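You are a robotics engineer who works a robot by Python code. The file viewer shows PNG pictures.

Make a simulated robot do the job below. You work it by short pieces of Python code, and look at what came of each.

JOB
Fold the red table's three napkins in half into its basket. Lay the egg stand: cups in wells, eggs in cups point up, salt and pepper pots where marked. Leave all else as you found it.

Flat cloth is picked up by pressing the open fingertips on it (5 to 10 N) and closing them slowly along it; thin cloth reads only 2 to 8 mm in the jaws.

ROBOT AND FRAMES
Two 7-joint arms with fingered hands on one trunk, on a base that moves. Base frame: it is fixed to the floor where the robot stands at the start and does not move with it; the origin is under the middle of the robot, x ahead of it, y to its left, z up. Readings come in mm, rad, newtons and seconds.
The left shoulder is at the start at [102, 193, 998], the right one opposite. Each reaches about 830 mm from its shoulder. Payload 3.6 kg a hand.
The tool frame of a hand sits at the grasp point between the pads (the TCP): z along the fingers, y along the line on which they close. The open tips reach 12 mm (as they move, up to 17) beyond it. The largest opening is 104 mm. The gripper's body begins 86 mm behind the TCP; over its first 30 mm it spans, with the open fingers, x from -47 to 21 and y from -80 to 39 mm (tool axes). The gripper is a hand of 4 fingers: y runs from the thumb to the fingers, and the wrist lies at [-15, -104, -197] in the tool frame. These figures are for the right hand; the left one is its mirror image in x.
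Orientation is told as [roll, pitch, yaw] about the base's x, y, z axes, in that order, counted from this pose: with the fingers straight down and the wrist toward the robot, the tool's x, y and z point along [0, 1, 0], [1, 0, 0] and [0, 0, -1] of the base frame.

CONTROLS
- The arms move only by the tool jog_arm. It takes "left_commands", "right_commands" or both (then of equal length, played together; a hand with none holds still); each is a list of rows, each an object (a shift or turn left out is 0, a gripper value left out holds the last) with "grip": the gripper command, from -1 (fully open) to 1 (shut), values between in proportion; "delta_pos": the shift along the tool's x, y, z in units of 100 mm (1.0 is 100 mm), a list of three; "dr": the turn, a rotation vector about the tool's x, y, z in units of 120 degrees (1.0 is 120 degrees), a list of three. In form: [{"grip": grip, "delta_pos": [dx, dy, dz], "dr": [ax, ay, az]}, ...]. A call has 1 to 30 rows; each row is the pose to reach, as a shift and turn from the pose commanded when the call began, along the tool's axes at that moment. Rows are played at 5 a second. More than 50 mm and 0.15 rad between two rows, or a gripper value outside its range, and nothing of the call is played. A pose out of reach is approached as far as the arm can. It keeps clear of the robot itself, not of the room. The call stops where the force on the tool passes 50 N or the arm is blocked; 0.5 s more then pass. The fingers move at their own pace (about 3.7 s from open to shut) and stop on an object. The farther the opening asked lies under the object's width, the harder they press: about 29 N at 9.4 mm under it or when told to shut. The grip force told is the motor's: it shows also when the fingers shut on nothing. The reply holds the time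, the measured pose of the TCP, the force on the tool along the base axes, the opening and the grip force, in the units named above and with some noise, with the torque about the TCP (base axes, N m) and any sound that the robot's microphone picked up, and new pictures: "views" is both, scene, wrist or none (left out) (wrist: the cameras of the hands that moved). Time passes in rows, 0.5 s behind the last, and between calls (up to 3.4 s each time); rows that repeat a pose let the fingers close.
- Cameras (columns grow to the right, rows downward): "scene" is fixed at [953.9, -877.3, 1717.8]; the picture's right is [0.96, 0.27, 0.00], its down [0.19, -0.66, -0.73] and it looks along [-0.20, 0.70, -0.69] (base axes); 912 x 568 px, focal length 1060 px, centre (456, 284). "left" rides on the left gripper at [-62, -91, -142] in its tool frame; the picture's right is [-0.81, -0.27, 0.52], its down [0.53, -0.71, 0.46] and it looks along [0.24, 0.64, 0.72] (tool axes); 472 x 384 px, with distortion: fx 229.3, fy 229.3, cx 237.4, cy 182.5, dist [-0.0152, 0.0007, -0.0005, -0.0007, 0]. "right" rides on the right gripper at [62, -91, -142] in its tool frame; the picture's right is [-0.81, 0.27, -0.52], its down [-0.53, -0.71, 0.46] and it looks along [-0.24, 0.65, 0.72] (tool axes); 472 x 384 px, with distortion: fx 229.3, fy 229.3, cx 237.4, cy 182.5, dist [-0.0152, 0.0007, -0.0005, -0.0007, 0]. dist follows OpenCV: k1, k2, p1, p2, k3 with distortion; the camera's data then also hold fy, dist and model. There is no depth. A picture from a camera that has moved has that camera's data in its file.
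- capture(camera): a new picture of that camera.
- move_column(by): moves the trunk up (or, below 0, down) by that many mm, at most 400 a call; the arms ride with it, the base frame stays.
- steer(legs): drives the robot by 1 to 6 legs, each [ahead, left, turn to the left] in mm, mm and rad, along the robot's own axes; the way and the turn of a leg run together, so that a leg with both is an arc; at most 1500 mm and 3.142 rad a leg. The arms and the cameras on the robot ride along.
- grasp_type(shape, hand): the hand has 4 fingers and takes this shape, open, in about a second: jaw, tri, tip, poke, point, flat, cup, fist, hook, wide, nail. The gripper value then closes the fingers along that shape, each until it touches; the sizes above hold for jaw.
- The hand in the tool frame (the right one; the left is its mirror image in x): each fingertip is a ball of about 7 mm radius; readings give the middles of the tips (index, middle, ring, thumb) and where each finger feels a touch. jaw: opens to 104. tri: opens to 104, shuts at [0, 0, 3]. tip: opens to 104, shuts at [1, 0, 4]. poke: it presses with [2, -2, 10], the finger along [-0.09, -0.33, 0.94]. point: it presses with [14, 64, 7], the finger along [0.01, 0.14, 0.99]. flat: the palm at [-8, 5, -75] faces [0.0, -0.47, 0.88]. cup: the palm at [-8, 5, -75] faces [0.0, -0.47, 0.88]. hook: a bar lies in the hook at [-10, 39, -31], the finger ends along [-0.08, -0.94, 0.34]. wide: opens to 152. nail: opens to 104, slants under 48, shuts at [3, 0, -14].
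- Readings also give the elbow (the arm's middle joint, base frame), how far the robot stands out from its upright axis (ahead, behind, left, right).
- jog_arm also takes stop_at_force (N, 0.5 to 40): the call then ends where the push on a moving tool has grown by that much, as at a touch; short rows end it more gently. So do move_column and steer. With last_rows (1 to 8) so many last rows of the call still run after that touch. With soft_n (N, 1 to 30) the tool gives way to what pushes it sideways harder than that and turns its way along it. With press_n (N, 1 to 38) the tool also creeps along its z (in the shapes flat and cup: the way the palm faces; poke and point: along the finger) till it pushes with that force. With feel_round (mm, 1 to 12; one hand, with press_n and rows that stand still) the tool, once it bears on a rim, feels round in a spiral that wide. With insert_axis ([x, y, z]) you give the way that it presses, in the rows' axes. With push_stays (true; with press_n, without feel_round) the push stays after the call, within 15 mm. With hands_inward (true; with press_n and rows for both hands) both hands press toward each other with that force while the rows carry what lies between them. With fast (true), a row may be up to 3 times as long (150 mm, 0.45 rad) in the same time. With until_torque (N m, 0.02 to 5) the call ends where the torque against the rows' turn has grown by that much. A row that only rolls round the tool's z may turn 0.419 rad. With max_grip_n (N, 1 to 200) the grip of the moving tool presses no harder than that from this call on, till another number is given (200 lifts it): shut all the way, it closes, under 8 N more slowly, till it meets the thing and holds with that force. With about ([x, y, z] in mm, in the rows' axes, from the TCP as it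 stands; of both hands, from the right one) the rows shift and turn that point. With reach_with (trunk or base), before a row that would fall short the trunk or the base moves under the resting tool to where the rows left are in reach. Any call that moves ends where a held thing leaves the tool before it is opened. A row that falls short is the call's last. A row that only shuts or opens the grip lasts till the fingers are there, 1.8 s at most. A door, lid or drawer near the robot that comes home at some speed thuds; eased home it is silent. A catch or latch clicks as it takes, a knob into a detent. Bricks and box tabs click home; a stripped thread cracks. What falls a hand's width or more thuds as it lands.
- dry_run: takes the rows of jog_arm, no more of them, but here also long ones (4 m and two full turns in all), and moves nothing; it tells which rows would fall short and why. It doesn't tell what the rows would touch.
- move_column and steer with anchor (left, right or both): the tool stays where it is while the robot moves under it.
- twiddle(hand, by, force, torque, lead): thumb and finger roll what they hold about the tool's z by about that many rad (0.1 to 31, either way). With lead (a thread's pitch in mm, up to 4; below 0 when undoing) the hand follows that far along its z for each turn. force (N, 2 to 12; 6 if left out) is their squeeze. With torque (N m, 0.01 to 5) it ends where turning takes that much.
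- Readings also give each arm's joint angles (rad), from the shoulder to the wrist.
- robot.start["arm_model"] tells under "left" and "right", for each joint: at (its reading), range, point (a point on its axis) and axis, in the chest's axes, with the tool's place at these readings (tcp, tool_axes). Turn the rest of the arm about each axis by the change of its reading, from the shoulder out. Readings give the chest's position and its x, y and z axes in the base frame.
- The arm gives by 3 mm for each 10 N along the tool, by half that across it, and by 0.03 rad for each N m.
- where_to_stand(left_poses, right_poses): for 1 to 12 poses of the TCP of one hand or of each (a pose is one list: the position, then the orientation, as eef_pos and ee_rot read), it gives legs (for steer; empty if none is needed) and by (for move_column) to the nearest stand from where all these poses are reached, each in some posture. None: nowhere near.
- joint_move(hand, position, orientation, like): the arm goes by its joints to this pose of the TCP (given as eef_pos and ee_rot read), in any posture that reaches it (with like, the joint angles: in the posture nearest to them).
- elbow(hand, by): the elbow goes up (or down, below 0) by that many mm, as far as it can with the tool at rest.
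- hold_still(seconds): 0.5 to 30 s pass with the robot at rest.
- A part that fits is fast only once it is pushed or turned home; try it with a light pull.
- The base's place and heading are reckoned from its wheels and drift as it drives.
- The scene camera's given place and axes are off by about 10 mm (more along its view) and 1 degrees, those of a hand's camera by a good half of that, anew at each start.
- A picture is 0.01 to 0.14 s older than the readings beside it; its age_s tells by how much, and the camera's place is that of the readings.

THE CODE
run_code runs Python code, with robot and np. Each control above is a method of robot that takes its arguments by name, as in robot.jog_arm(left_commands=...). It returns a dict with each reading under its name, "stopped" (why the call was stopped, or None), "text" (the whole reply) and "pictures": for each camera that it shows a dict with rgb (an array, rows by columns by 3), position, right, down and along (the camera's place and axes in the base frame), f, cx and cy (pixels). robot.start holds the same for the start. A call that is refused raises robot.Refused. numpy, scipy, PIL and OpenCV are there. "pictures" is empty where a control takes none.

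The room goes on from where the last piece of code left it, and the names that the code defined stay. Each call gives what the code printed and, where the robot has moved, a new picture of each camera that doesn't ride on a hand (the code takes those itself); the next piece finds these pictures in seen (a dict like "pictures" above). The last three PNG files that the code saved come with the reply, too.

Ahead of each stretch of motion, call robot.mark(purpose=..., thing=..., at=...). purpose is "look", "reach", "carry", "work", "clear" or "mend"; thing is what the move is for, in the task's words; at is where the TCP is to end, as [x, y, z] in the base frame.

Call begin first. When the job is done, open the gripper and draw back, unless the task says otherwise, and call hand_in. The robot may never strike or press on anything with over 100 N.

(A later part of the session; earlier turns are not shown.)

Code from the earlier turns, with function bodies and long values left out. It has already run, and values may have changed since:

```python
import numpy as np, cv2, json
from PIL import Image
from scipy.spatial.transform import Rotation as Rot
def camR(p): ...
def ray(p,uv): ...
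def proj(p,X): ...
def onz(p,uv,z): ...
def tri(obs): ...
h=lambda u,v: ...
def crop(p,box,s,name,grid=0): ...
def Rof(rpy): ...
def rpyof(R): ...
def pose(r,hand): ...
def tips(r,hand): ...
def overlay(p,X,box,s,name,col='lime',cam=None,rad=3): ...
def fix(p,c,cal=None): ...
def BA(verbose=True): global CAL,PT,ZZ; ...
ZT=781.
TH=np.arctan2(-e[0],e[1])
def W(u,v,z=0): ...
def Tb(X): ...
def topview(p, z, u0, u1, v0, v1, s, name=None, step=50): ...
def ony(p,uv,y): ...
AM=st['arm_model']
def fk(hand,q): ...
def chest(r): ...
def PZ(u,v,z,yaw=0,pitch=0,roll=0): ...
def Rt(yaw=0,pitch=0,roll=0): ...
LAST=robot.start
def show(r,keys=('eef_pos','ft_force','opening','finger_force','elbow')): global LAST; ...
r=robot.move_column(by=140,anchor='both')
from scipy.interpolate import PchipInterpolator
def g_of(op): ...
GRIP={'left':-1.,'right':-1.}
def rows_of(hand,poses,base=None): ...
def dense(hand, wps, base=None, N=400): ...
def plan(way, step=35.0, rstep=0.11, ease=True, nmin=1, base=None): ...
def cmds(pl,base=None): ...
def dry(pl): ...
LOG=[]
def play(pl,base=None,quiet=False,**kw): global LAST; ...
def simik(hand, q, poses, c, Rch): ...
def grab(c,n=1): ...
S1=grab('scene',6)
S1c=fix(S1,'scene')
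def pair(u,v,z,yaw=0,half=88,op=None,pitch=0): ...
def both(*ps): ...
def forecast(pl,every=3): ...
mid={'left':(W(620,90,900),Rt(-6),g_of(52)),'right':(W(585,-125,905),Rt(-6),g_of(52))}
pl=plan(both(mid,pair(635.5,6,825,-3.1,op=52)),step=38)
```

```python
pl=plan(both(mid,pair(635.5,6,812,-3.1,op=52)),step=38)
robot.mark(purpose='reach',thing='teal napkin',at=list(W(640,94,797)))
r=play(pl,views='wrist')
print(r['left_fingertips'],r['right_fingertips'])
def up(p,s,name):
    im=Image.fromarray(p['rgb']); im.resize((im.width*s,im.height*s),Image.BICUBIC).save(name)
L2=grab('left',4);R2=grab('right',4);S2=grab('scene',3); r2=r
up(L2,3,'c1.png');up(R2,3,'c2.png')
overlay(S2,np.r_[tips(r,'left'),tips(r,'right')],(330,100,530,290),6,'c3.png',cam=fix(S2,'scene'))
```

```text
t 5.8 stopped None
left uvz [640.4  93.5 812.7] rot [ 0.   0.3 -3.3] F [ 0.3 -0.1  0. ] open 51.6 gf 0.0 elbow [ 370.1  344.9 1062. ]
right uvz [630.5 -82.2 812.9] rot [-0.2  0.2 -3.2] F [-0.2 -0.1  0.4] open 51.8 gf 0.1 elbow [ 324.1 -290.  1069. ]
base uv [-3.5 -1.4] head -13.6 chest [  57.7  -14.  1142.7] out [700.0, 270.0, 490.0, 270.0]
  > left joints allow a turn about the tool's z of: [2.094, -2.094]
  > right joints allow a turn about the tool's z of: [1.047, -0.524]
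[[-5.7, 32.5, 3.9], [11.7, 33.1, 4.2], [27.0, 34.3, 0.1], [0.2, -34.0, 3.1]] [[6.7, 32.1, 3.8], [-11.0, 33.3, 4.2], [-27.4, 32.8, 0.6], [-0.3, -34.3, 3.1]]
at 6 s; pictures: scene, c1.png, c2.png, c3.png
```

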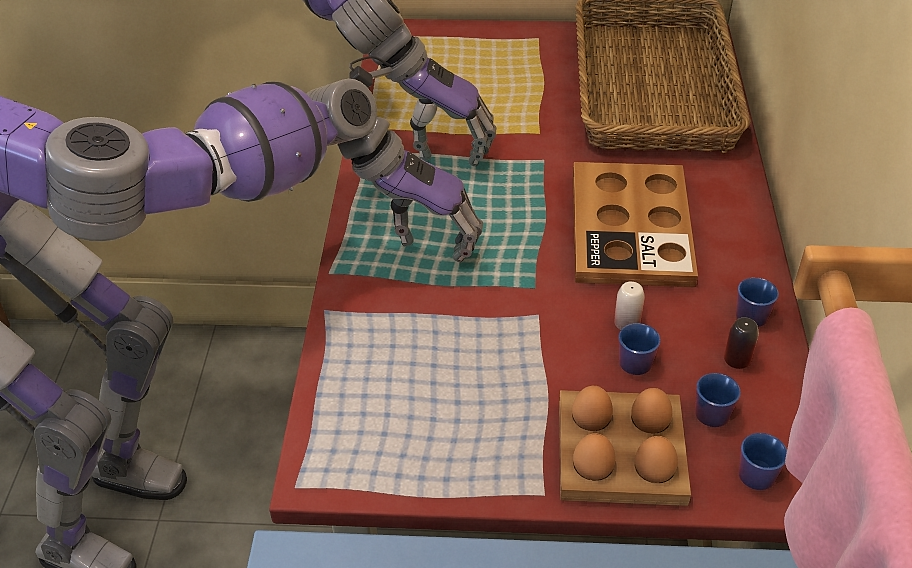

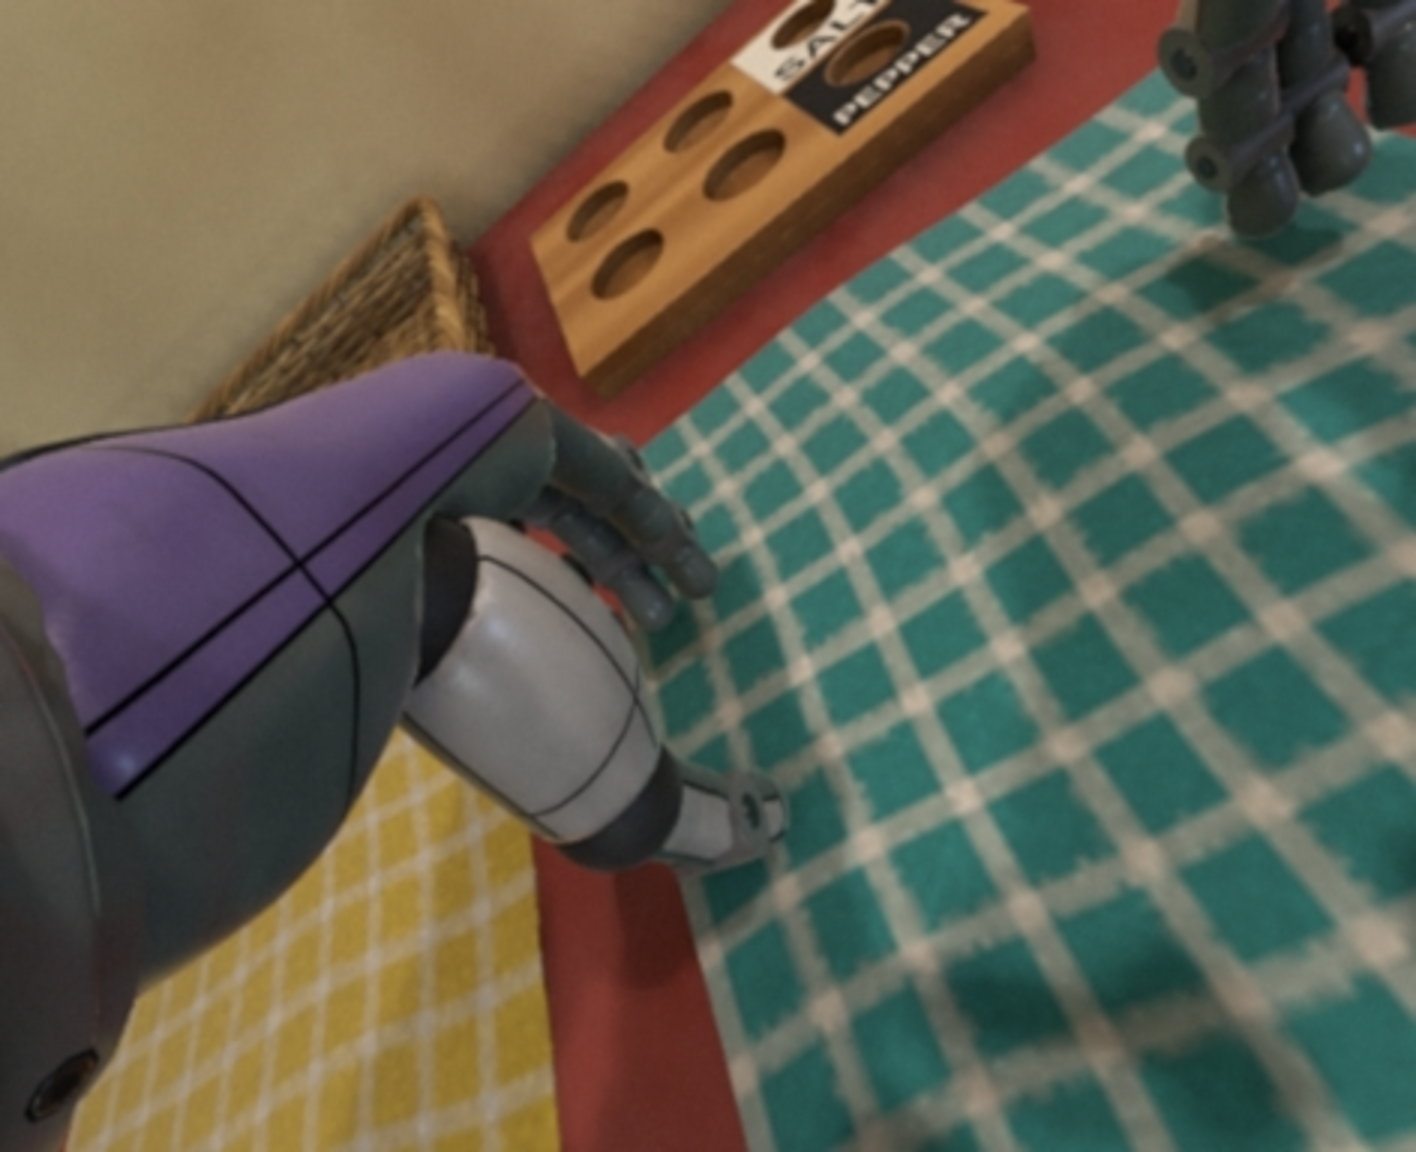

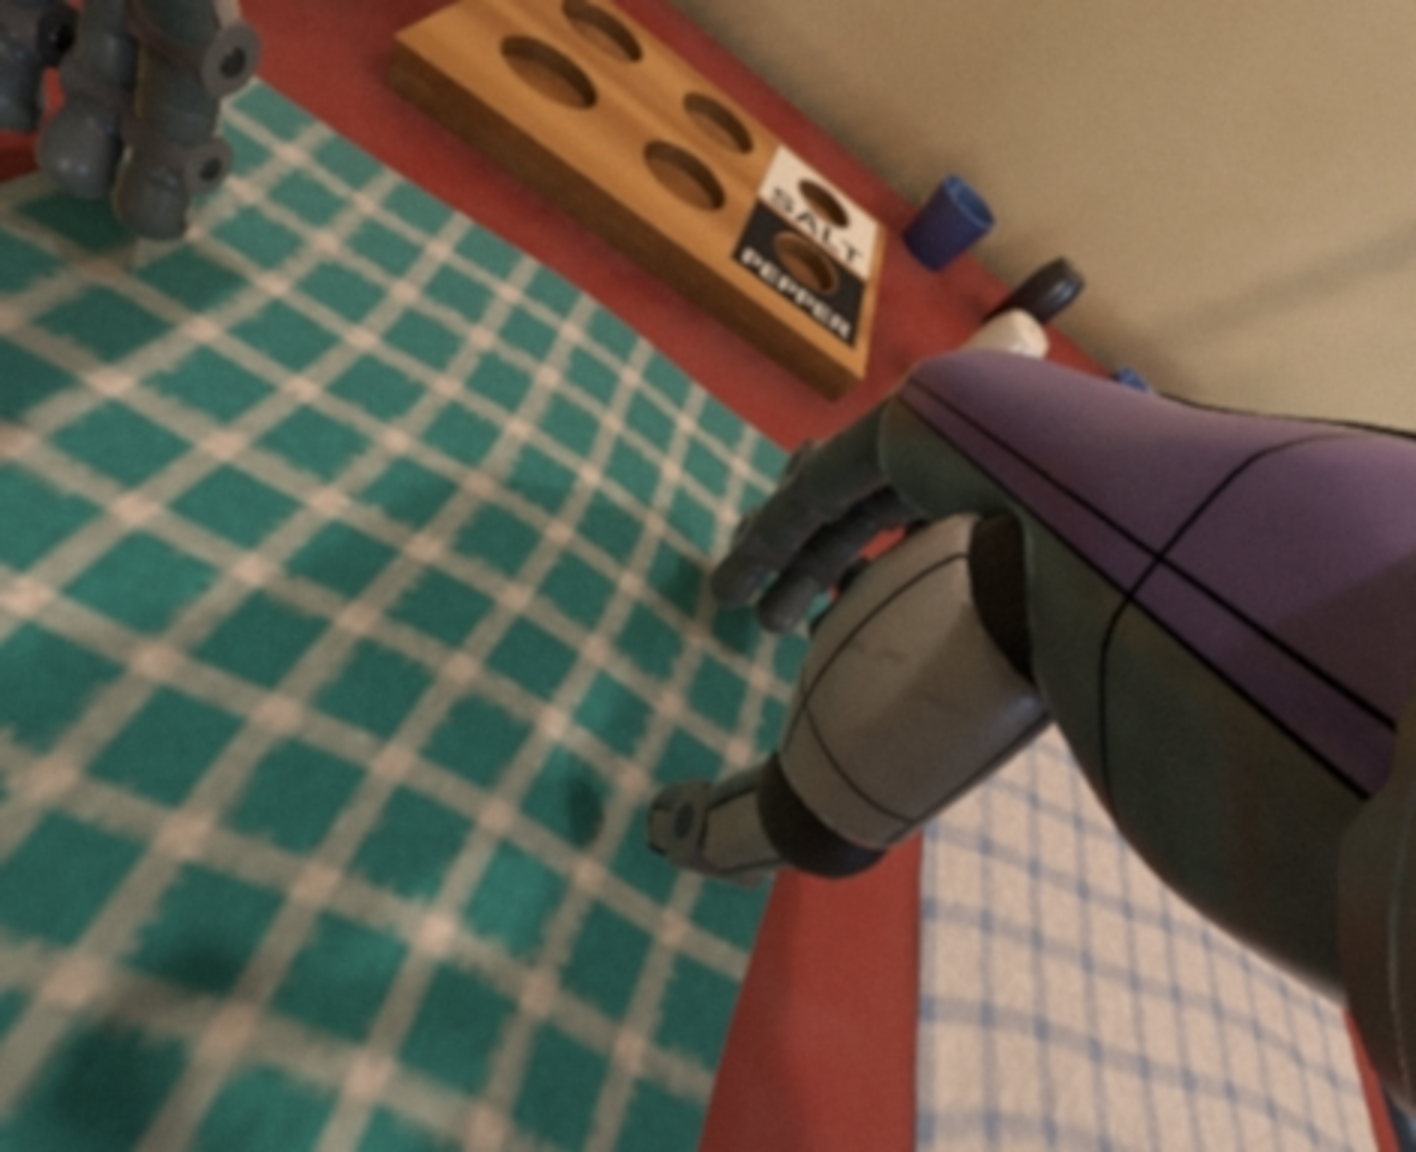

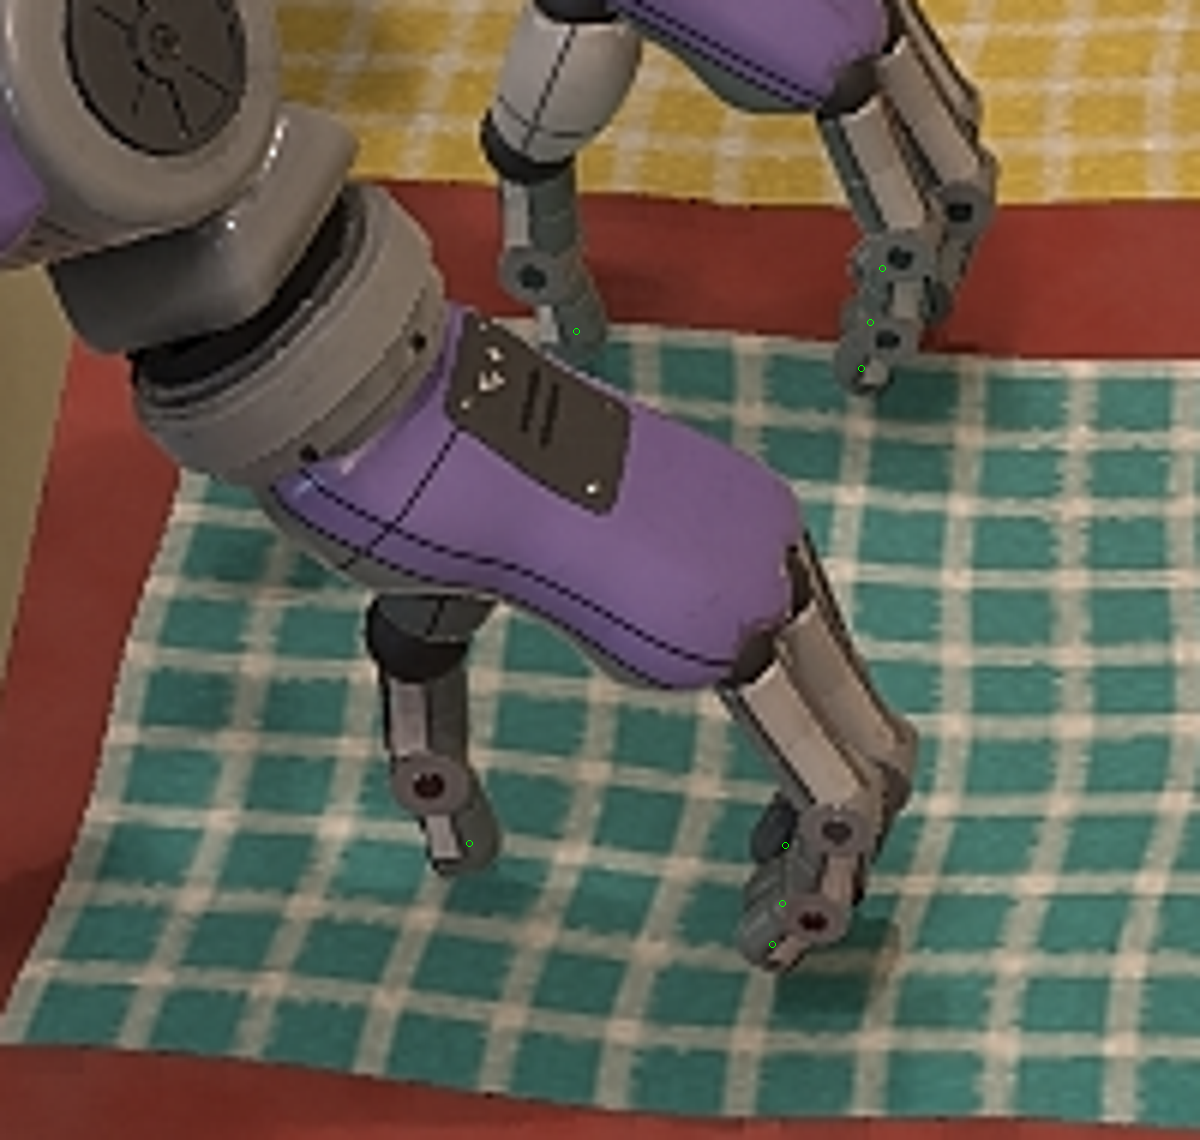

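```python
def still(dz_list,grips=None,hands=('left','right')):
    out={}
    for hd in hands:
        out[hd+'_commands']=[dict(delta_pos=[0,0,dz/100.],**({} if grips is None else {'grip':float(g)})) for dz,g in zip(dz_list,grips if grips is not None else [0]*len(dz_list))]
    return out
r=robot.jog_arm(**still([6,10,10,10,10,10,10]),press_n=7); show(r); print(r['text'])
```

```text
t 7.4 stopped None
left uvz [640.5  93.2 791.4] rot [-0.  -0.1 -3.3] F [0.7 1.2 6.7] open 52.1 gf 0.0 elbow [ 369.1  341.  1051. ]
right uvz [631.  -81.9 791.8] rot [-0.1 -0.1 -3.3] F [-0.8 -1.5  7.9] open 52.1 gf 0.1 elbow [ 323.3 -284.6 1058. ]
base uv [-3.5 -1.4] head -13.6 chest [  56.7  -14.  1142.8] out [700.0, 270.0, 490.0, 270.0]
  > left joints allow a turn about the tool's z of: [1.92, -2.094]
  > right joints allow a turn about the tool's z of: [1.047, -0.524]
time: 7.4
left_eef_pos: [600.9, 240.6, 791.4]
left_ee_rot: [0.0, -0.002, 0.178]
left_ft_force: [0.4, 1.3, 6.7]
left_mean force: [0.18, 0.67, 3.11]
left_wrist_torque: [-0.02, 0.04, 0.01]
left_opening: 52.1
left_finger_force: 0.0
left_shape: jaw
left_fingertips: [[-5.7, 32.5, 3.9], [11.7, 33.1, 4.2], [27.0, 34.3, 0.1], [0.2, -34.0, 3.1]]
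left_joint angles: [1.714, 0.895, -1.485, 1.672, 0.696, -1.061, 1.19]
left_elbow: [279.0, 418.0, 1051.0]
right_eef_pos: [632.6, 68.1, 791.8]
right_ee_rot: [-0.002, -0.002, 0.178]
right_ft_force: [-0.4, -1.6, 7.9]
right_mean force: [0.15, -0.77, 3.78]
right_wrist_torque: [-0.04, 0.07, -0.05]
right_opening: 52.1
right_finger_force: 0.1
right_shape: jaw
right_fingertips: [[6.7, 32.1, 3.8], [-11.0, 33.3, 4.2], [-27.4, 32.8, 0.6], [-0.3, -34.3, 3.1]]
right_joint angles: [1.876, 0.119, -1.7, 1.187, -2.332, 1.011, -1.977]
right_elbow: [381.0, -201.0, 1058.0]
left joints allow a turn about the tool's z of: [1.92, -2.094]
right joints allow a turn about the tool's z of: [1.047, -0.524]
trunk travel left (down, up): [-366.0, 171.0]
robot x, y, heading: [-3.1, -2.2, -0.001]
stands out: [700.0, 270.0, 490.0, 270.0]
chest position: [58.4, -0.3, 1142.8]
chest axes: [[0.8605, 0.0001, -0.5094], [0.0, 1.0, 0.0003], [0.5094, -0.0003, 0.8605]]
at 7 s; pictures: scene
```

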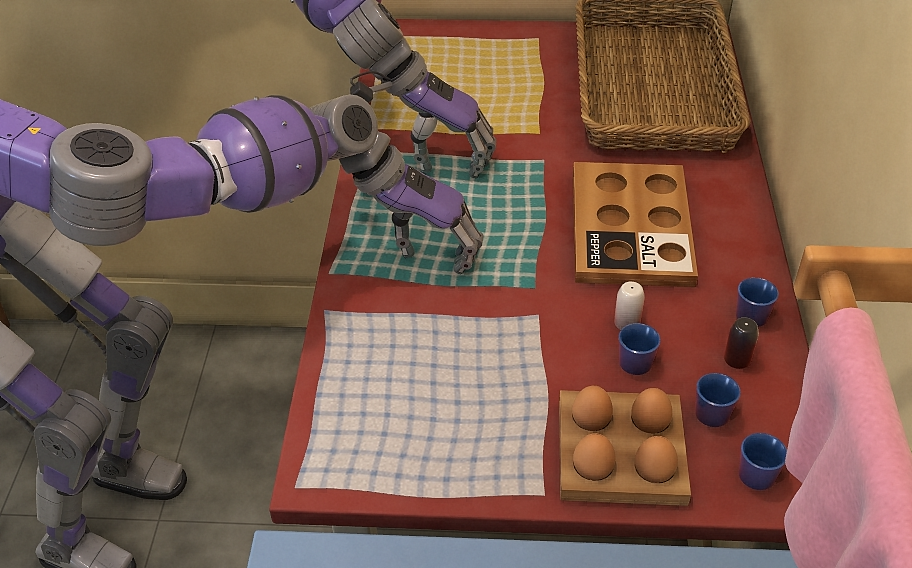

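```python
robot.mark(purpose='work',thing='teal napkin',at=list(W(640,94,792)))
gs=list(np.linspace(0,1,15)[1:])+[1,1]
r=robot.jog_arm(**still([0]*len(gs),gs),press_n=7); GRIP.update(left=1.,right=1.); show(r); print(r['left_fingertips'],r['right_fingertips'])
L3=grab('left',2);R3=grab('right',2);S3=grab('scene',3)
up(L3,2,'c1.png');up(R3,2,'c2.png'); crop(S3,(320,120,560,300),5,'c3.png')
```

```text
t 10.6 stopped stopped in row 9 (right hand): the held thing left the tool; the commanded pose is now the measured one
left uvz [642.8  93.1 790.2] rot [-0.3 -0.5 -3.3] F [0.2 0.5 0. ] open 17.3 gf 12.9 elbow [ 368.2  341.3 1050. ]
right uvz [631.7 -81.  790.3] rot [-0.  -0.3 -3.2] F [ 0.1  0.1 -0.1] open 16.7 gf 12.9 elbow [ 323.3 -284.6 1057. ]
base uv [-3.5 -1.4] head -13.6 chest [  57.7  -13.9 1142.6] out [690.0, 270.0, 490.0, 270.0]
  > left joints allow a turn about the tool's z of: [1.92, -2.094]
  > right joints allow a turn about the tool's z of: [1.047, -0.524]
  > stopped in row 9 (right hand): the held thing left the tool; the commanded pose is now the measured one
[[-5.9, 10.8, 1.6], [10.9, 14.0, 2.3], [27.0, 13.5, -0.4], [-1.1, 0.1, -2.7]] [[6.2, 9.7, 1.2], [-11.3, 14.9, 2.6], [-26.6, 12.5, -0.2], [0.8, -2.0, -2.5]]
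at 11 s; pictures: scene, c1.png, c2.png, c3.png
```

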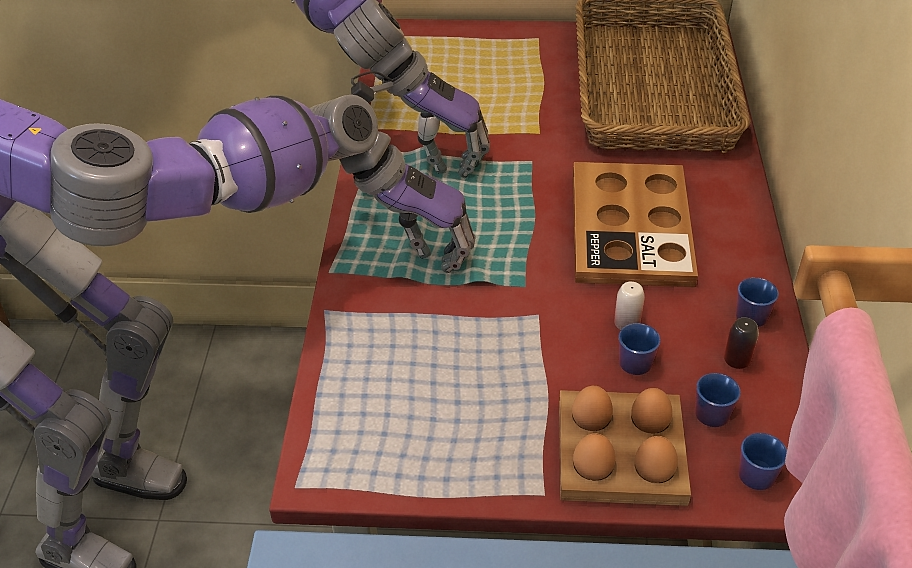

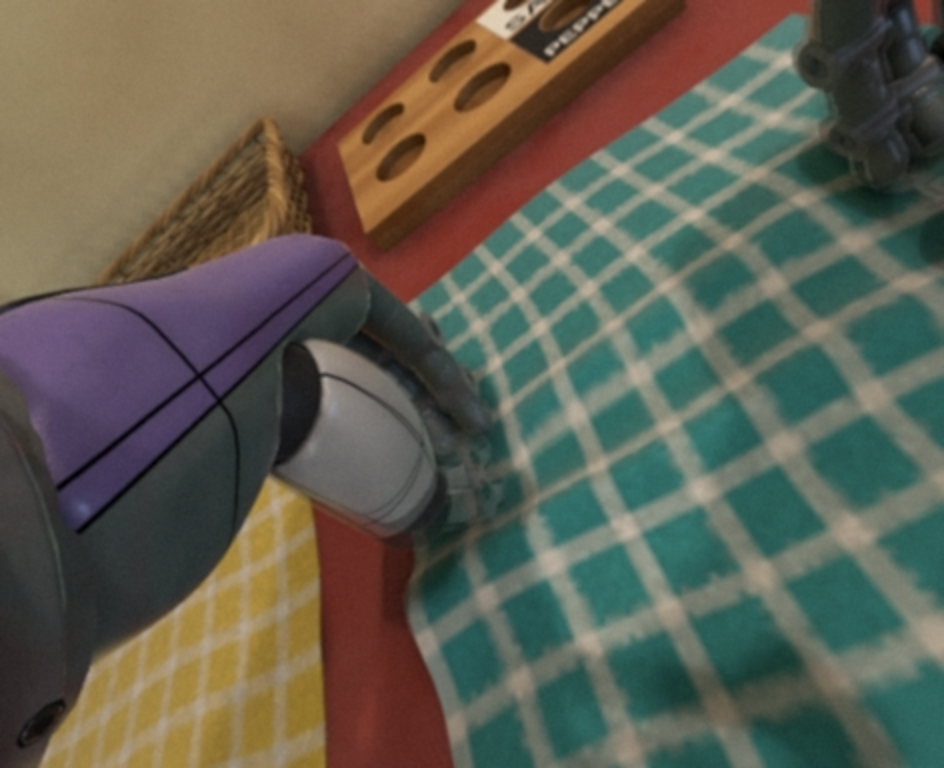

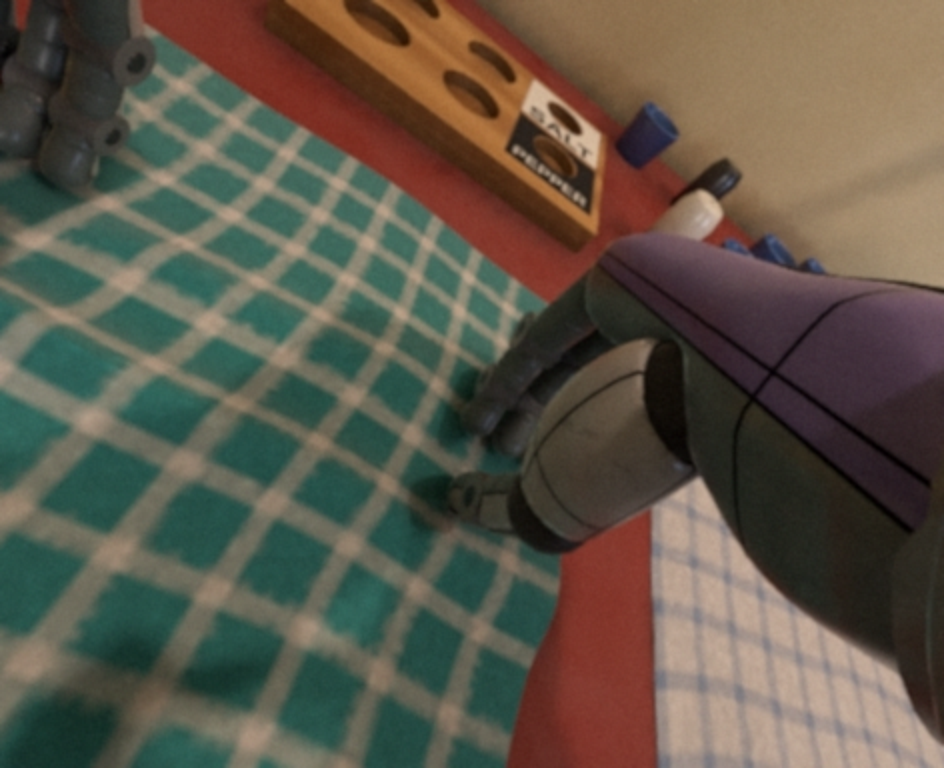

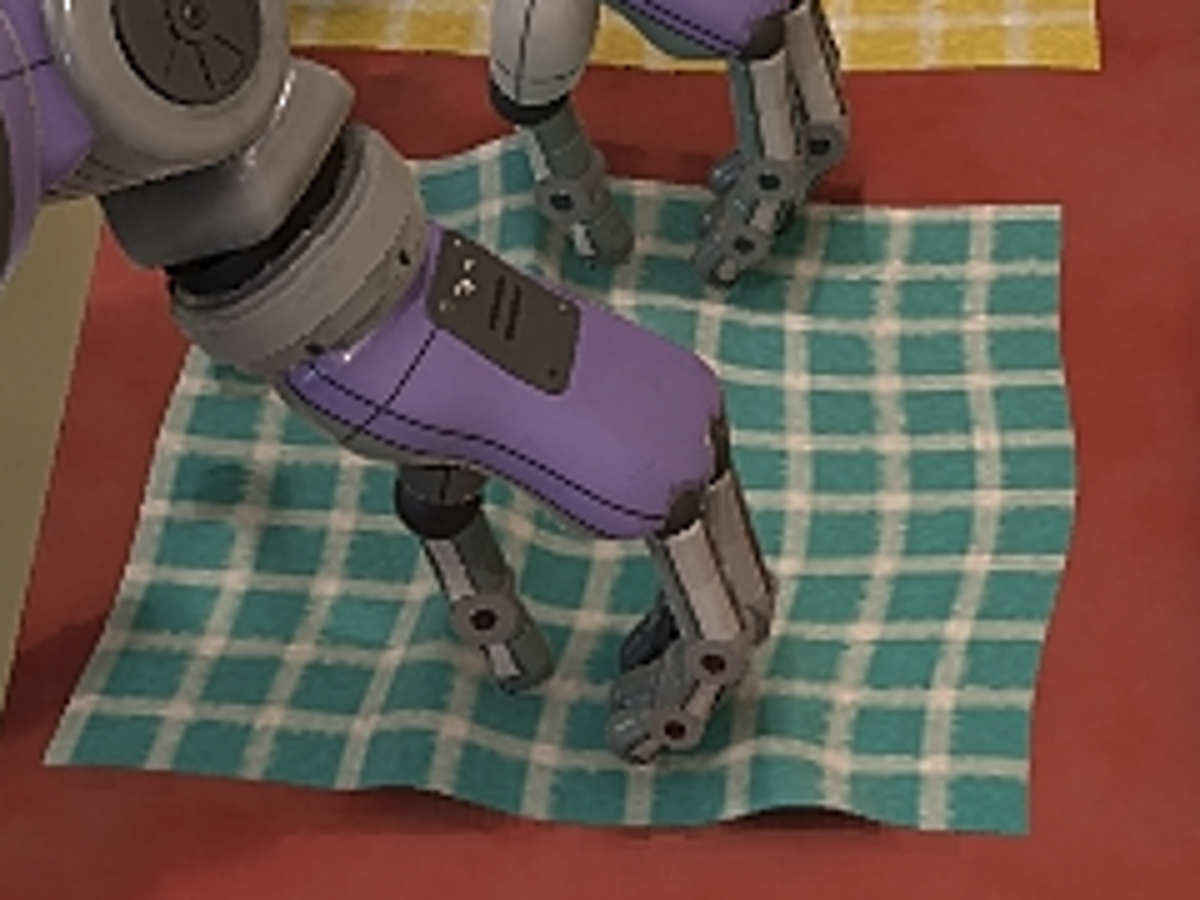

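```python
print(r['text'])
rr=robot.capture(camera='scene'); print(rr['text'])
L3=grab('left',2);R3=grab('right',2);S3=grab('scene',3)
a=crop(L3,(150,130,350,330),4,None);b=crop(R3,(140,130,340,330),4,None);im=Image.new('RGB',(1600,800));im.paste(a,(0,0));im.paste(b,(800,0));im.save('c1.png')
topview(fix(S3,'scene'),ZT,480,790,-150,160,4,'c2.png',step=20)
```

```text
time: 10.6
left_eef_pos: [603.1, 241.0, 790.2]
left_ee_rot: [-0.005, -0.009, 0.178]
left_ft_force: [0.1, 0.5, 0.0]
left_mean force: [1.86, 0.86, 6.52]
left_wrist_torque: [-0.06, 0.01, -0.03]
left_opening: 17.3
left_finger_force: 12.9
left_shape: jaw
left_fingertips: [[-5.9, 10.8, 1.6], [10.9, 14.0, 2.3], [27.0, 13.5, -0.4], [-1.1, 0.1, -2.7]]
left_joint angles: [1.707, 0.895, -1.48, 1.672, 0.686, -1.052, 1.192]
left_elbow: [278.0, 418.0, 1050.0]
right_eef_pos: [633.1, 69.2, 790.3]
right_ee_rot: [0.0, -0.005, 0.18]
right_ft_force: [0.1, 0.1, -0.1]
right_mean force: [1.82, -0.15, 6.38]
right_wrist_torque: [0.0, 0.0, -0.01]
right_opening: 16.7
right_finger_force: 12.9
right_shape: jaw
right_fingertips: [[6.2, 9.7, 1.2], [-11.3, 14.9, 2.6], [-26.6, 12.5, -0.2], [0.8, -2.0, -2.5]]
right_joint angles: [1.876, 0.119, -1.702, 1.19, -2.339, 1.005, -1.97]
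right_elbow: [381.0, -201.0, 1057.0]
left joints allow a turn about the tool's z of: [1.92, -2.094]
right joints allow a turn about the tool's z of: [1.047, -0.524]
trunk travel left (down, up): [-366.0, 171.0]
robot x, y, heading: [-3.1, -2.2, -0.001]
stands out: [690.0, 270.0, 490.0, 270.0]
chest position: [59.4, 0.0, 1142.6]
chest axes: [[0.8599, 0.0, -0.5105], [0.0, 1.0, 0.0], [0.5105, 0.0, 0.8599]]
stopped in row 9 (right hand): the held thing left the tool; the commanded pose is now the measured one
taken
at 11 s; pictures: c1.png, c2.png
```

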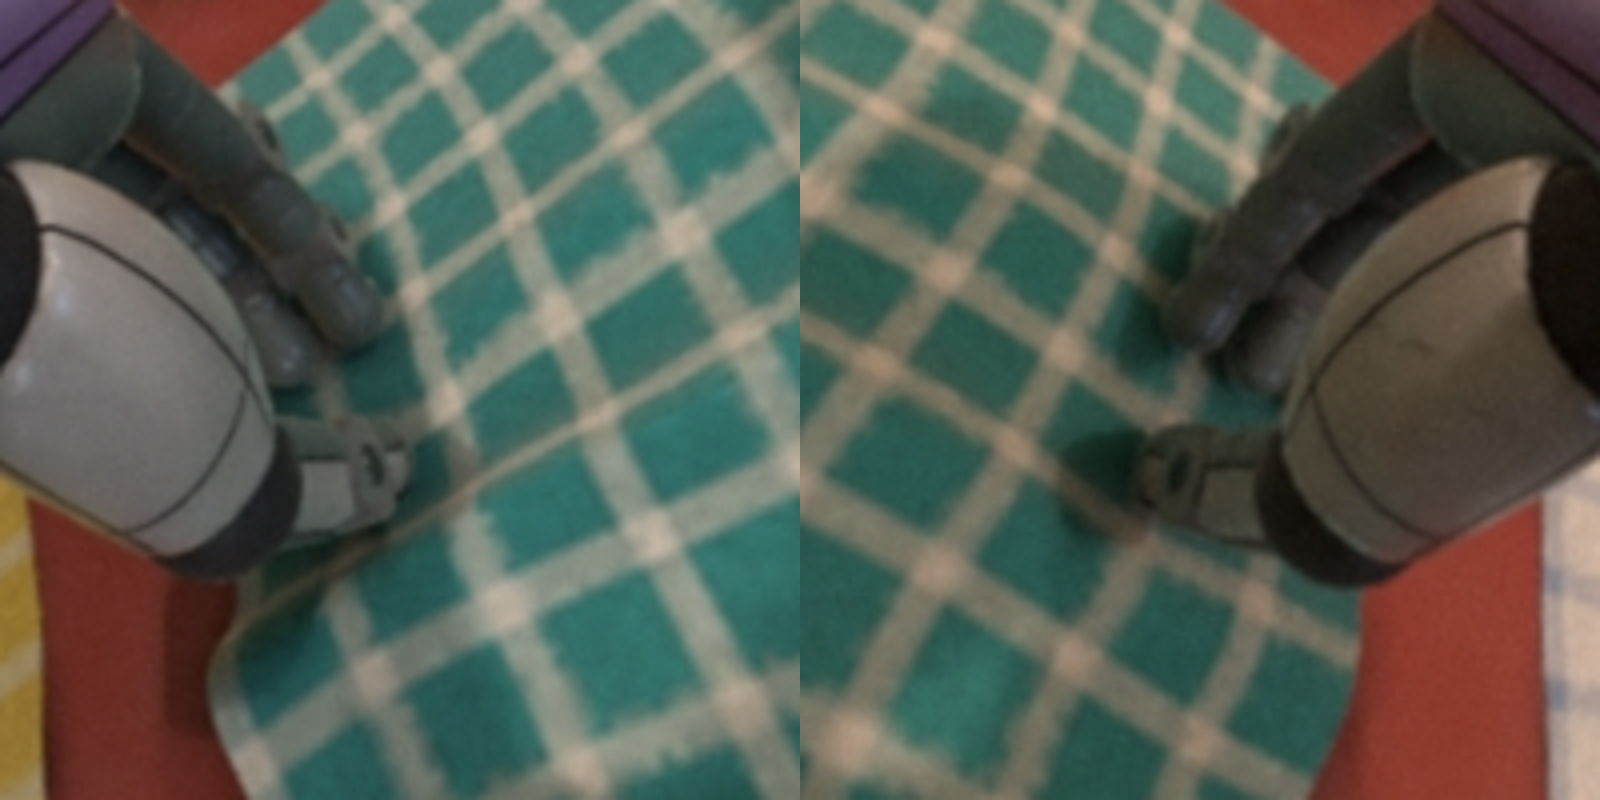

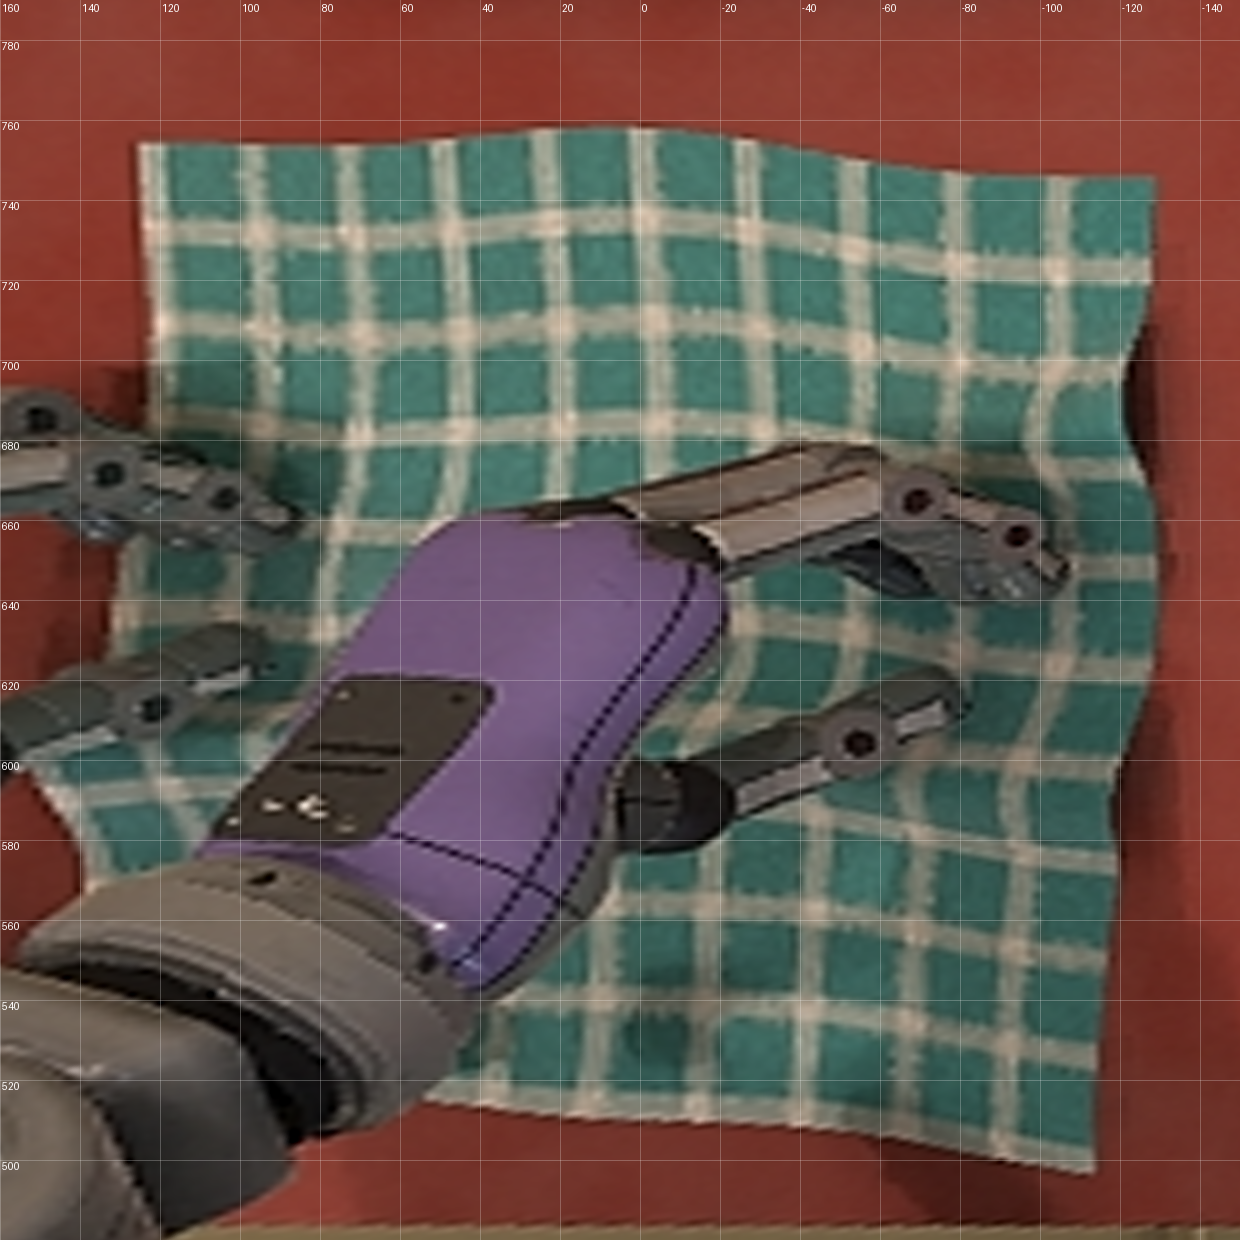

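```python
robot.mark(purpose='mend',thing='teal napkin',at=list(W(631,94,791)))
GRIP.update(left=g_of(18),right=g_of(18))
tg={'left':(631.5,93.5),'right':(623.5,-81.5)}
pl={}
for hd in tg:
    p0,Ra=pose(LAST,hd); a=Tb(p0); Rg=Rt(-2.8,-0.5); rows=[]
    rows.append((W(a[0],a[1],803),Ra,GRIP[hd]))
    for i in range(1,15):
        s=i/14; z=815 if i<12 else [811,806,802][i-12]
        rows.append((W(a[0]+(tg[hd][0]-a[0])*s,a[1]+(tg[hd][1]-a[1])*s,z),Rg,-1.))
    rows.append((W(*tg[hd],799),Rg,-1.))
    pl[hd]=rows
r=play(pl)
r=robot.jog_arm(**still([3,4,4,4,4]),press_n=7); show(r); print(r['left_wrist_torque'],r['right_wrist_torque'],r['left_fingertips'],r['right_fingertips'])
def look(box=(320,120,560,300),s=5,hb=((130,110,370,350),(110,110,350,350))):
    global Lx,Rx,Sx
    Sx=grab('scene',3);Lx=grab('left',2);Rx=grab('right',2)
    a=crop(Lx,hb[0],3,None);b=crop(Rx,hb[1],3,None);im=Image.new('RGB',(a.width+b.width,max(a.height,b.height)));im.paste(a,(0,0));im.paste(b,(a.width,0));im.save('c1.png')
    crop(Sx,box,s,'c2.png')
look()
```

```text
t 14.9 stopped None
left uvz [631.3  93.8 798.8] rot [-0.2 -0.4 -2.8] F [0.2 0.1 0. ] open 104.0 gf 0.0 elbow [ 364.5  347.3 1052. ]
right uvz [623.9 -81.3 798.8] rot [-0.  -0.2 -2.8] F [-0.1  0.2  0.3] open 96.4 gf 0.1 elbow [ 322.2 -293.6 1062. ]
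base uv [-3.5 -1.4] head -13.6 chest [  57.9  -13.8 1142.7] out [700.0, 270.0, 490.0, 280.0]
  > left joints allow a turn about the tool's z of: [2.094, -2.269]
  > right joints allow a turn about the tool's z of: [1.047, -0.524]
t 16.4 stopped None
left uvz [631.4  93.  790.2] rot [-0.2 -1.  -2.8] F [-1.   1.3  6.9] open 99.1 gf 0.1 elbow [ 364.2  346.3 1046. ]
right uvz [624.3 -81.3 790.2] rot [-0.3 -1.  -2.9] F [-2.4 -1.3  8. ] open 95.9 gf 0.1 elbow [ 320.7 -291.2 1057. ]
base uv [-3.5 -1.4] head -13.6 chest [  56.3  -13.9 1142.8] out [700.0, 270.0, 490.0, 280.0]
  > left joints allow a turn about the tool's z of: [2.094, -2.094]
  > right joints allow a turn about the tool's z of: [1.047, -0.524]
[0.09, -0.26, 0.0] [0.03, -0.41, -0.04] [[-6.1, 59.5, 3.5], [10.6, 58.6, 4.3], [27.6, 59.0, 0.6], [-0.1, -59.5, 0.1]] [[6.0, 58.9, 3.2], [-12.0, 59.1, 4.4], [-28.3, 60.1, 0.4], [0.3, -58.7, 0.6]]
at 18 s; pictures: scene, c1.png, c2.png
```

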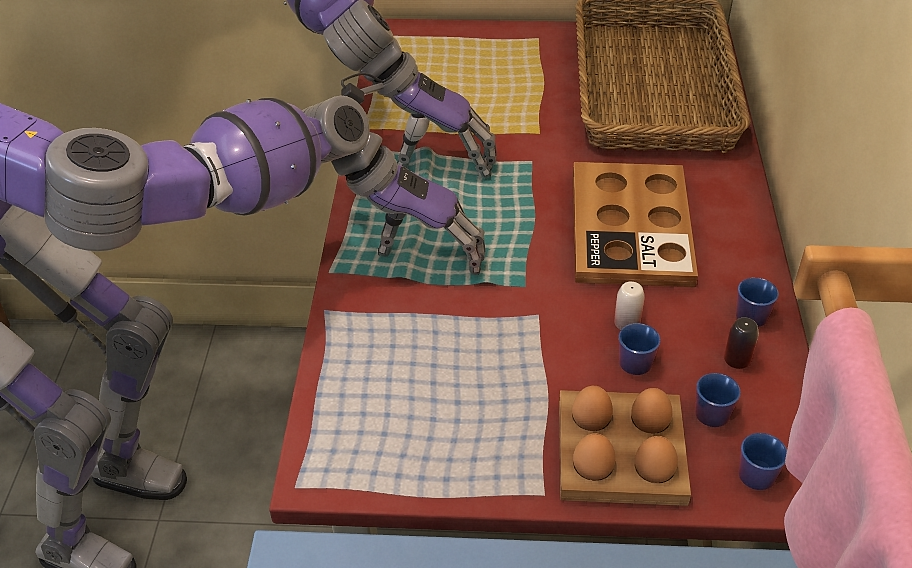

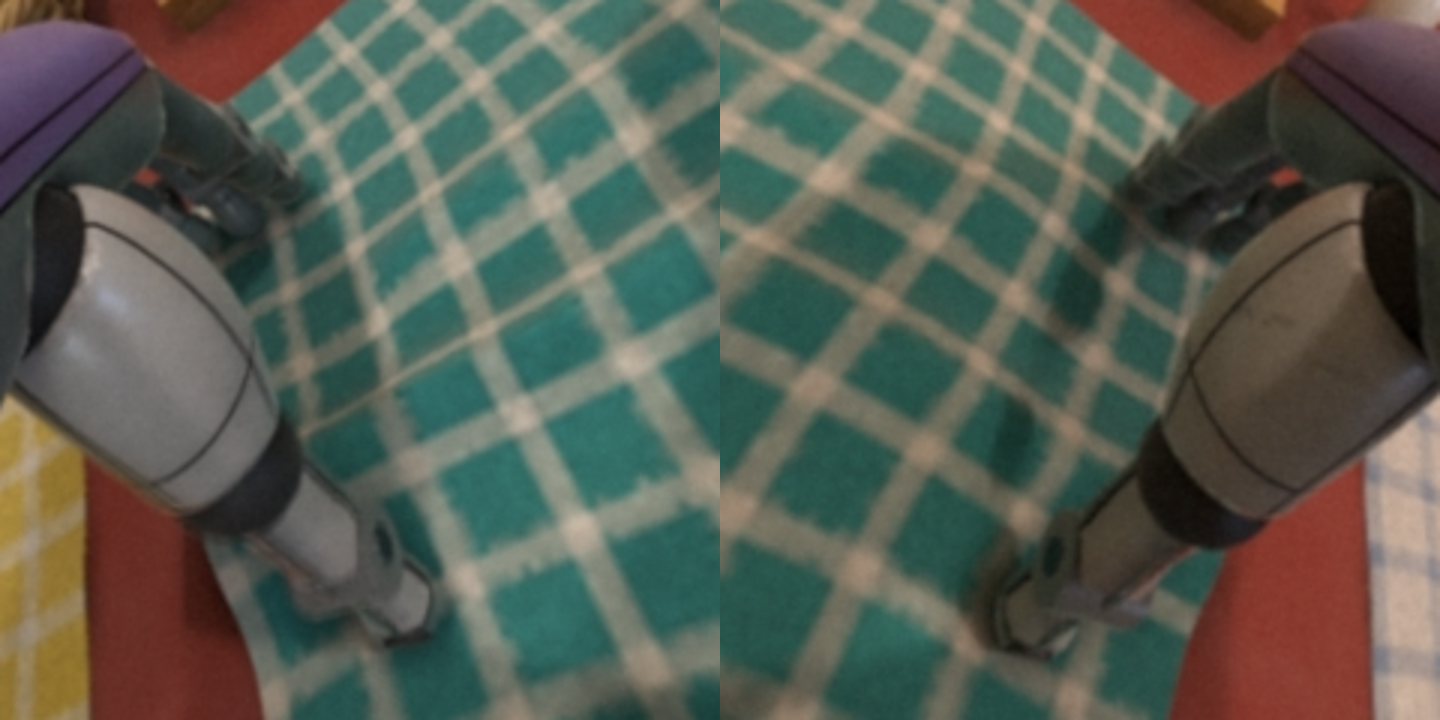

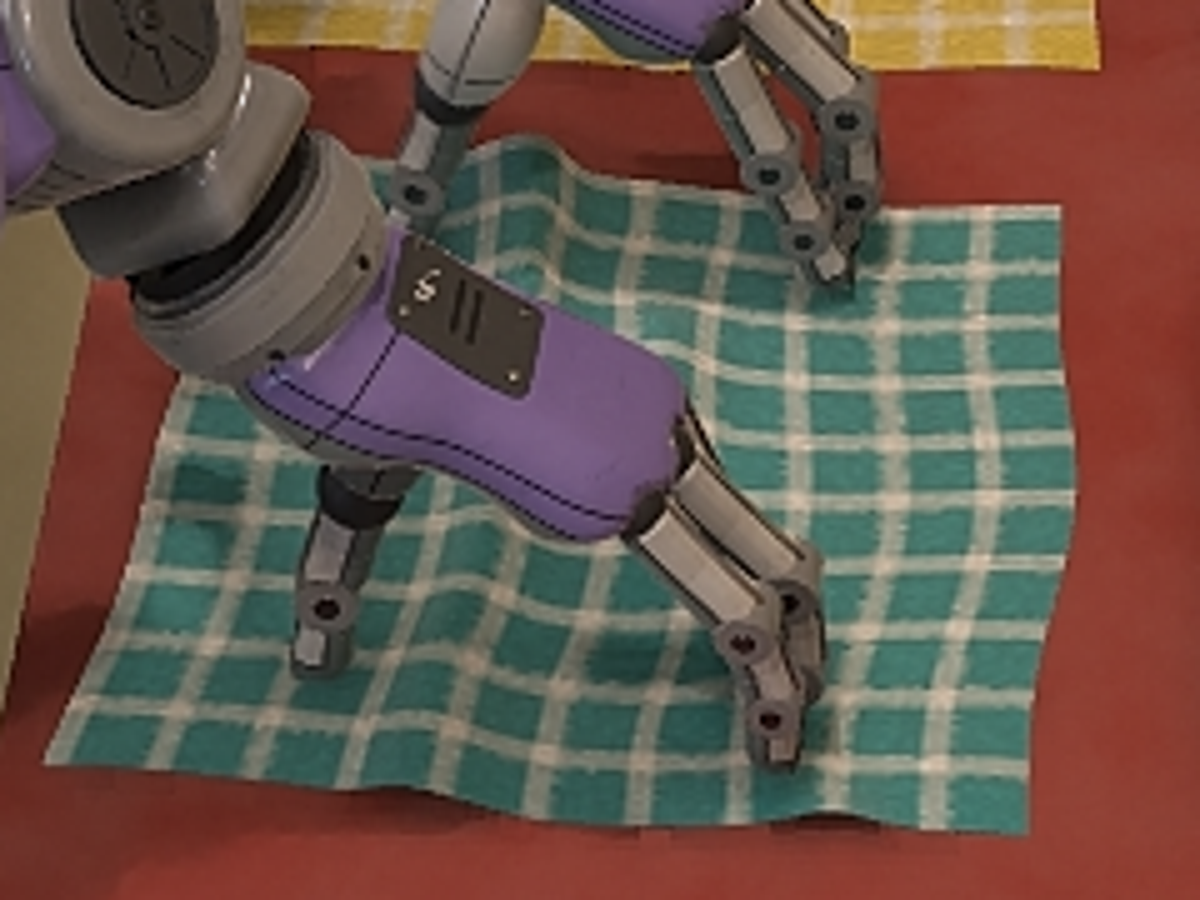

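```python
robot.mark(purpose='work',thing='teal napkin',at=list(W(631,94,791)))
def pinchrows(ops,pitches):
    return [dict(grip=g_of(o),delta_pos=[0,0,0],dr=[p/120.,0,0]) for o,p in zip(ops,pitches)]
def cop(r,hd):
    F=Tb(r[hd+'_ft_force']);T_=Tb(r[hd+'_wrist_torque']); return round(float((-0.011*F[0]-T_[1])/max(F[2],1e-3)*1000),1)
ops=[104,104]+list(np.linspace(104,72,9)[1:])
r=robot.jog_arm(left_commands=pinchrows(ops,[-.7,-.8]+list(np.linspace(-.8,-.2,8))),right_commands=pinchrows(ops,[-1,-1.2]+list(np.linspace(-1.2,-.5,8))),press_n=8)
show(r);print(cop(r,'left'),cop(r,'right'),r['left_fingertips'],r['right_fingertips'],r.get('left_mean force'),r.get('right_mean force'));look()
```

```text
t 24.9 stopped None
left uvz [631.5  93.2 789.3] rot [ 0.1 -0.7 -2.8] F [ 0.2 -0.5  3.1] open 25.7 gf 0.1 elbow [ 364.   345.4 1046. ]
right uvz [625.7 -81.2 792.5] rot [ 0.2 -1.2 -2.9] F [ 4.3 -0.2  7.3] open 57.8 gf 0.0 elbow [ 321.2 -293.4 1058. ]
base uv [-3.4 -1.4] head -13.6 chest [  57.8  -13.9 1142.7] out [700.0, 270.0, 490.0, 280.0]
  > left joints allow a turn about the tool's z of: [2.094, -2.094]
  > right joints allow a turn about the tool's z of: [1.047, -0.524]
5.5 -37.4 [[-5.0, 13.5, 1.7], [11.2, 18.8, 2.2], [27.4, 23.9, 0.0], [-0.9, -6.8, -1.3]] [[5.6, 41.6, 4.6], [-12.0, 40.8, 4.5], [-27.6, 43.0, 0.2], [0.2, -31.6, 2.5]] None None
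at 27 s; pictures: scene, c1.png, c2.png
```

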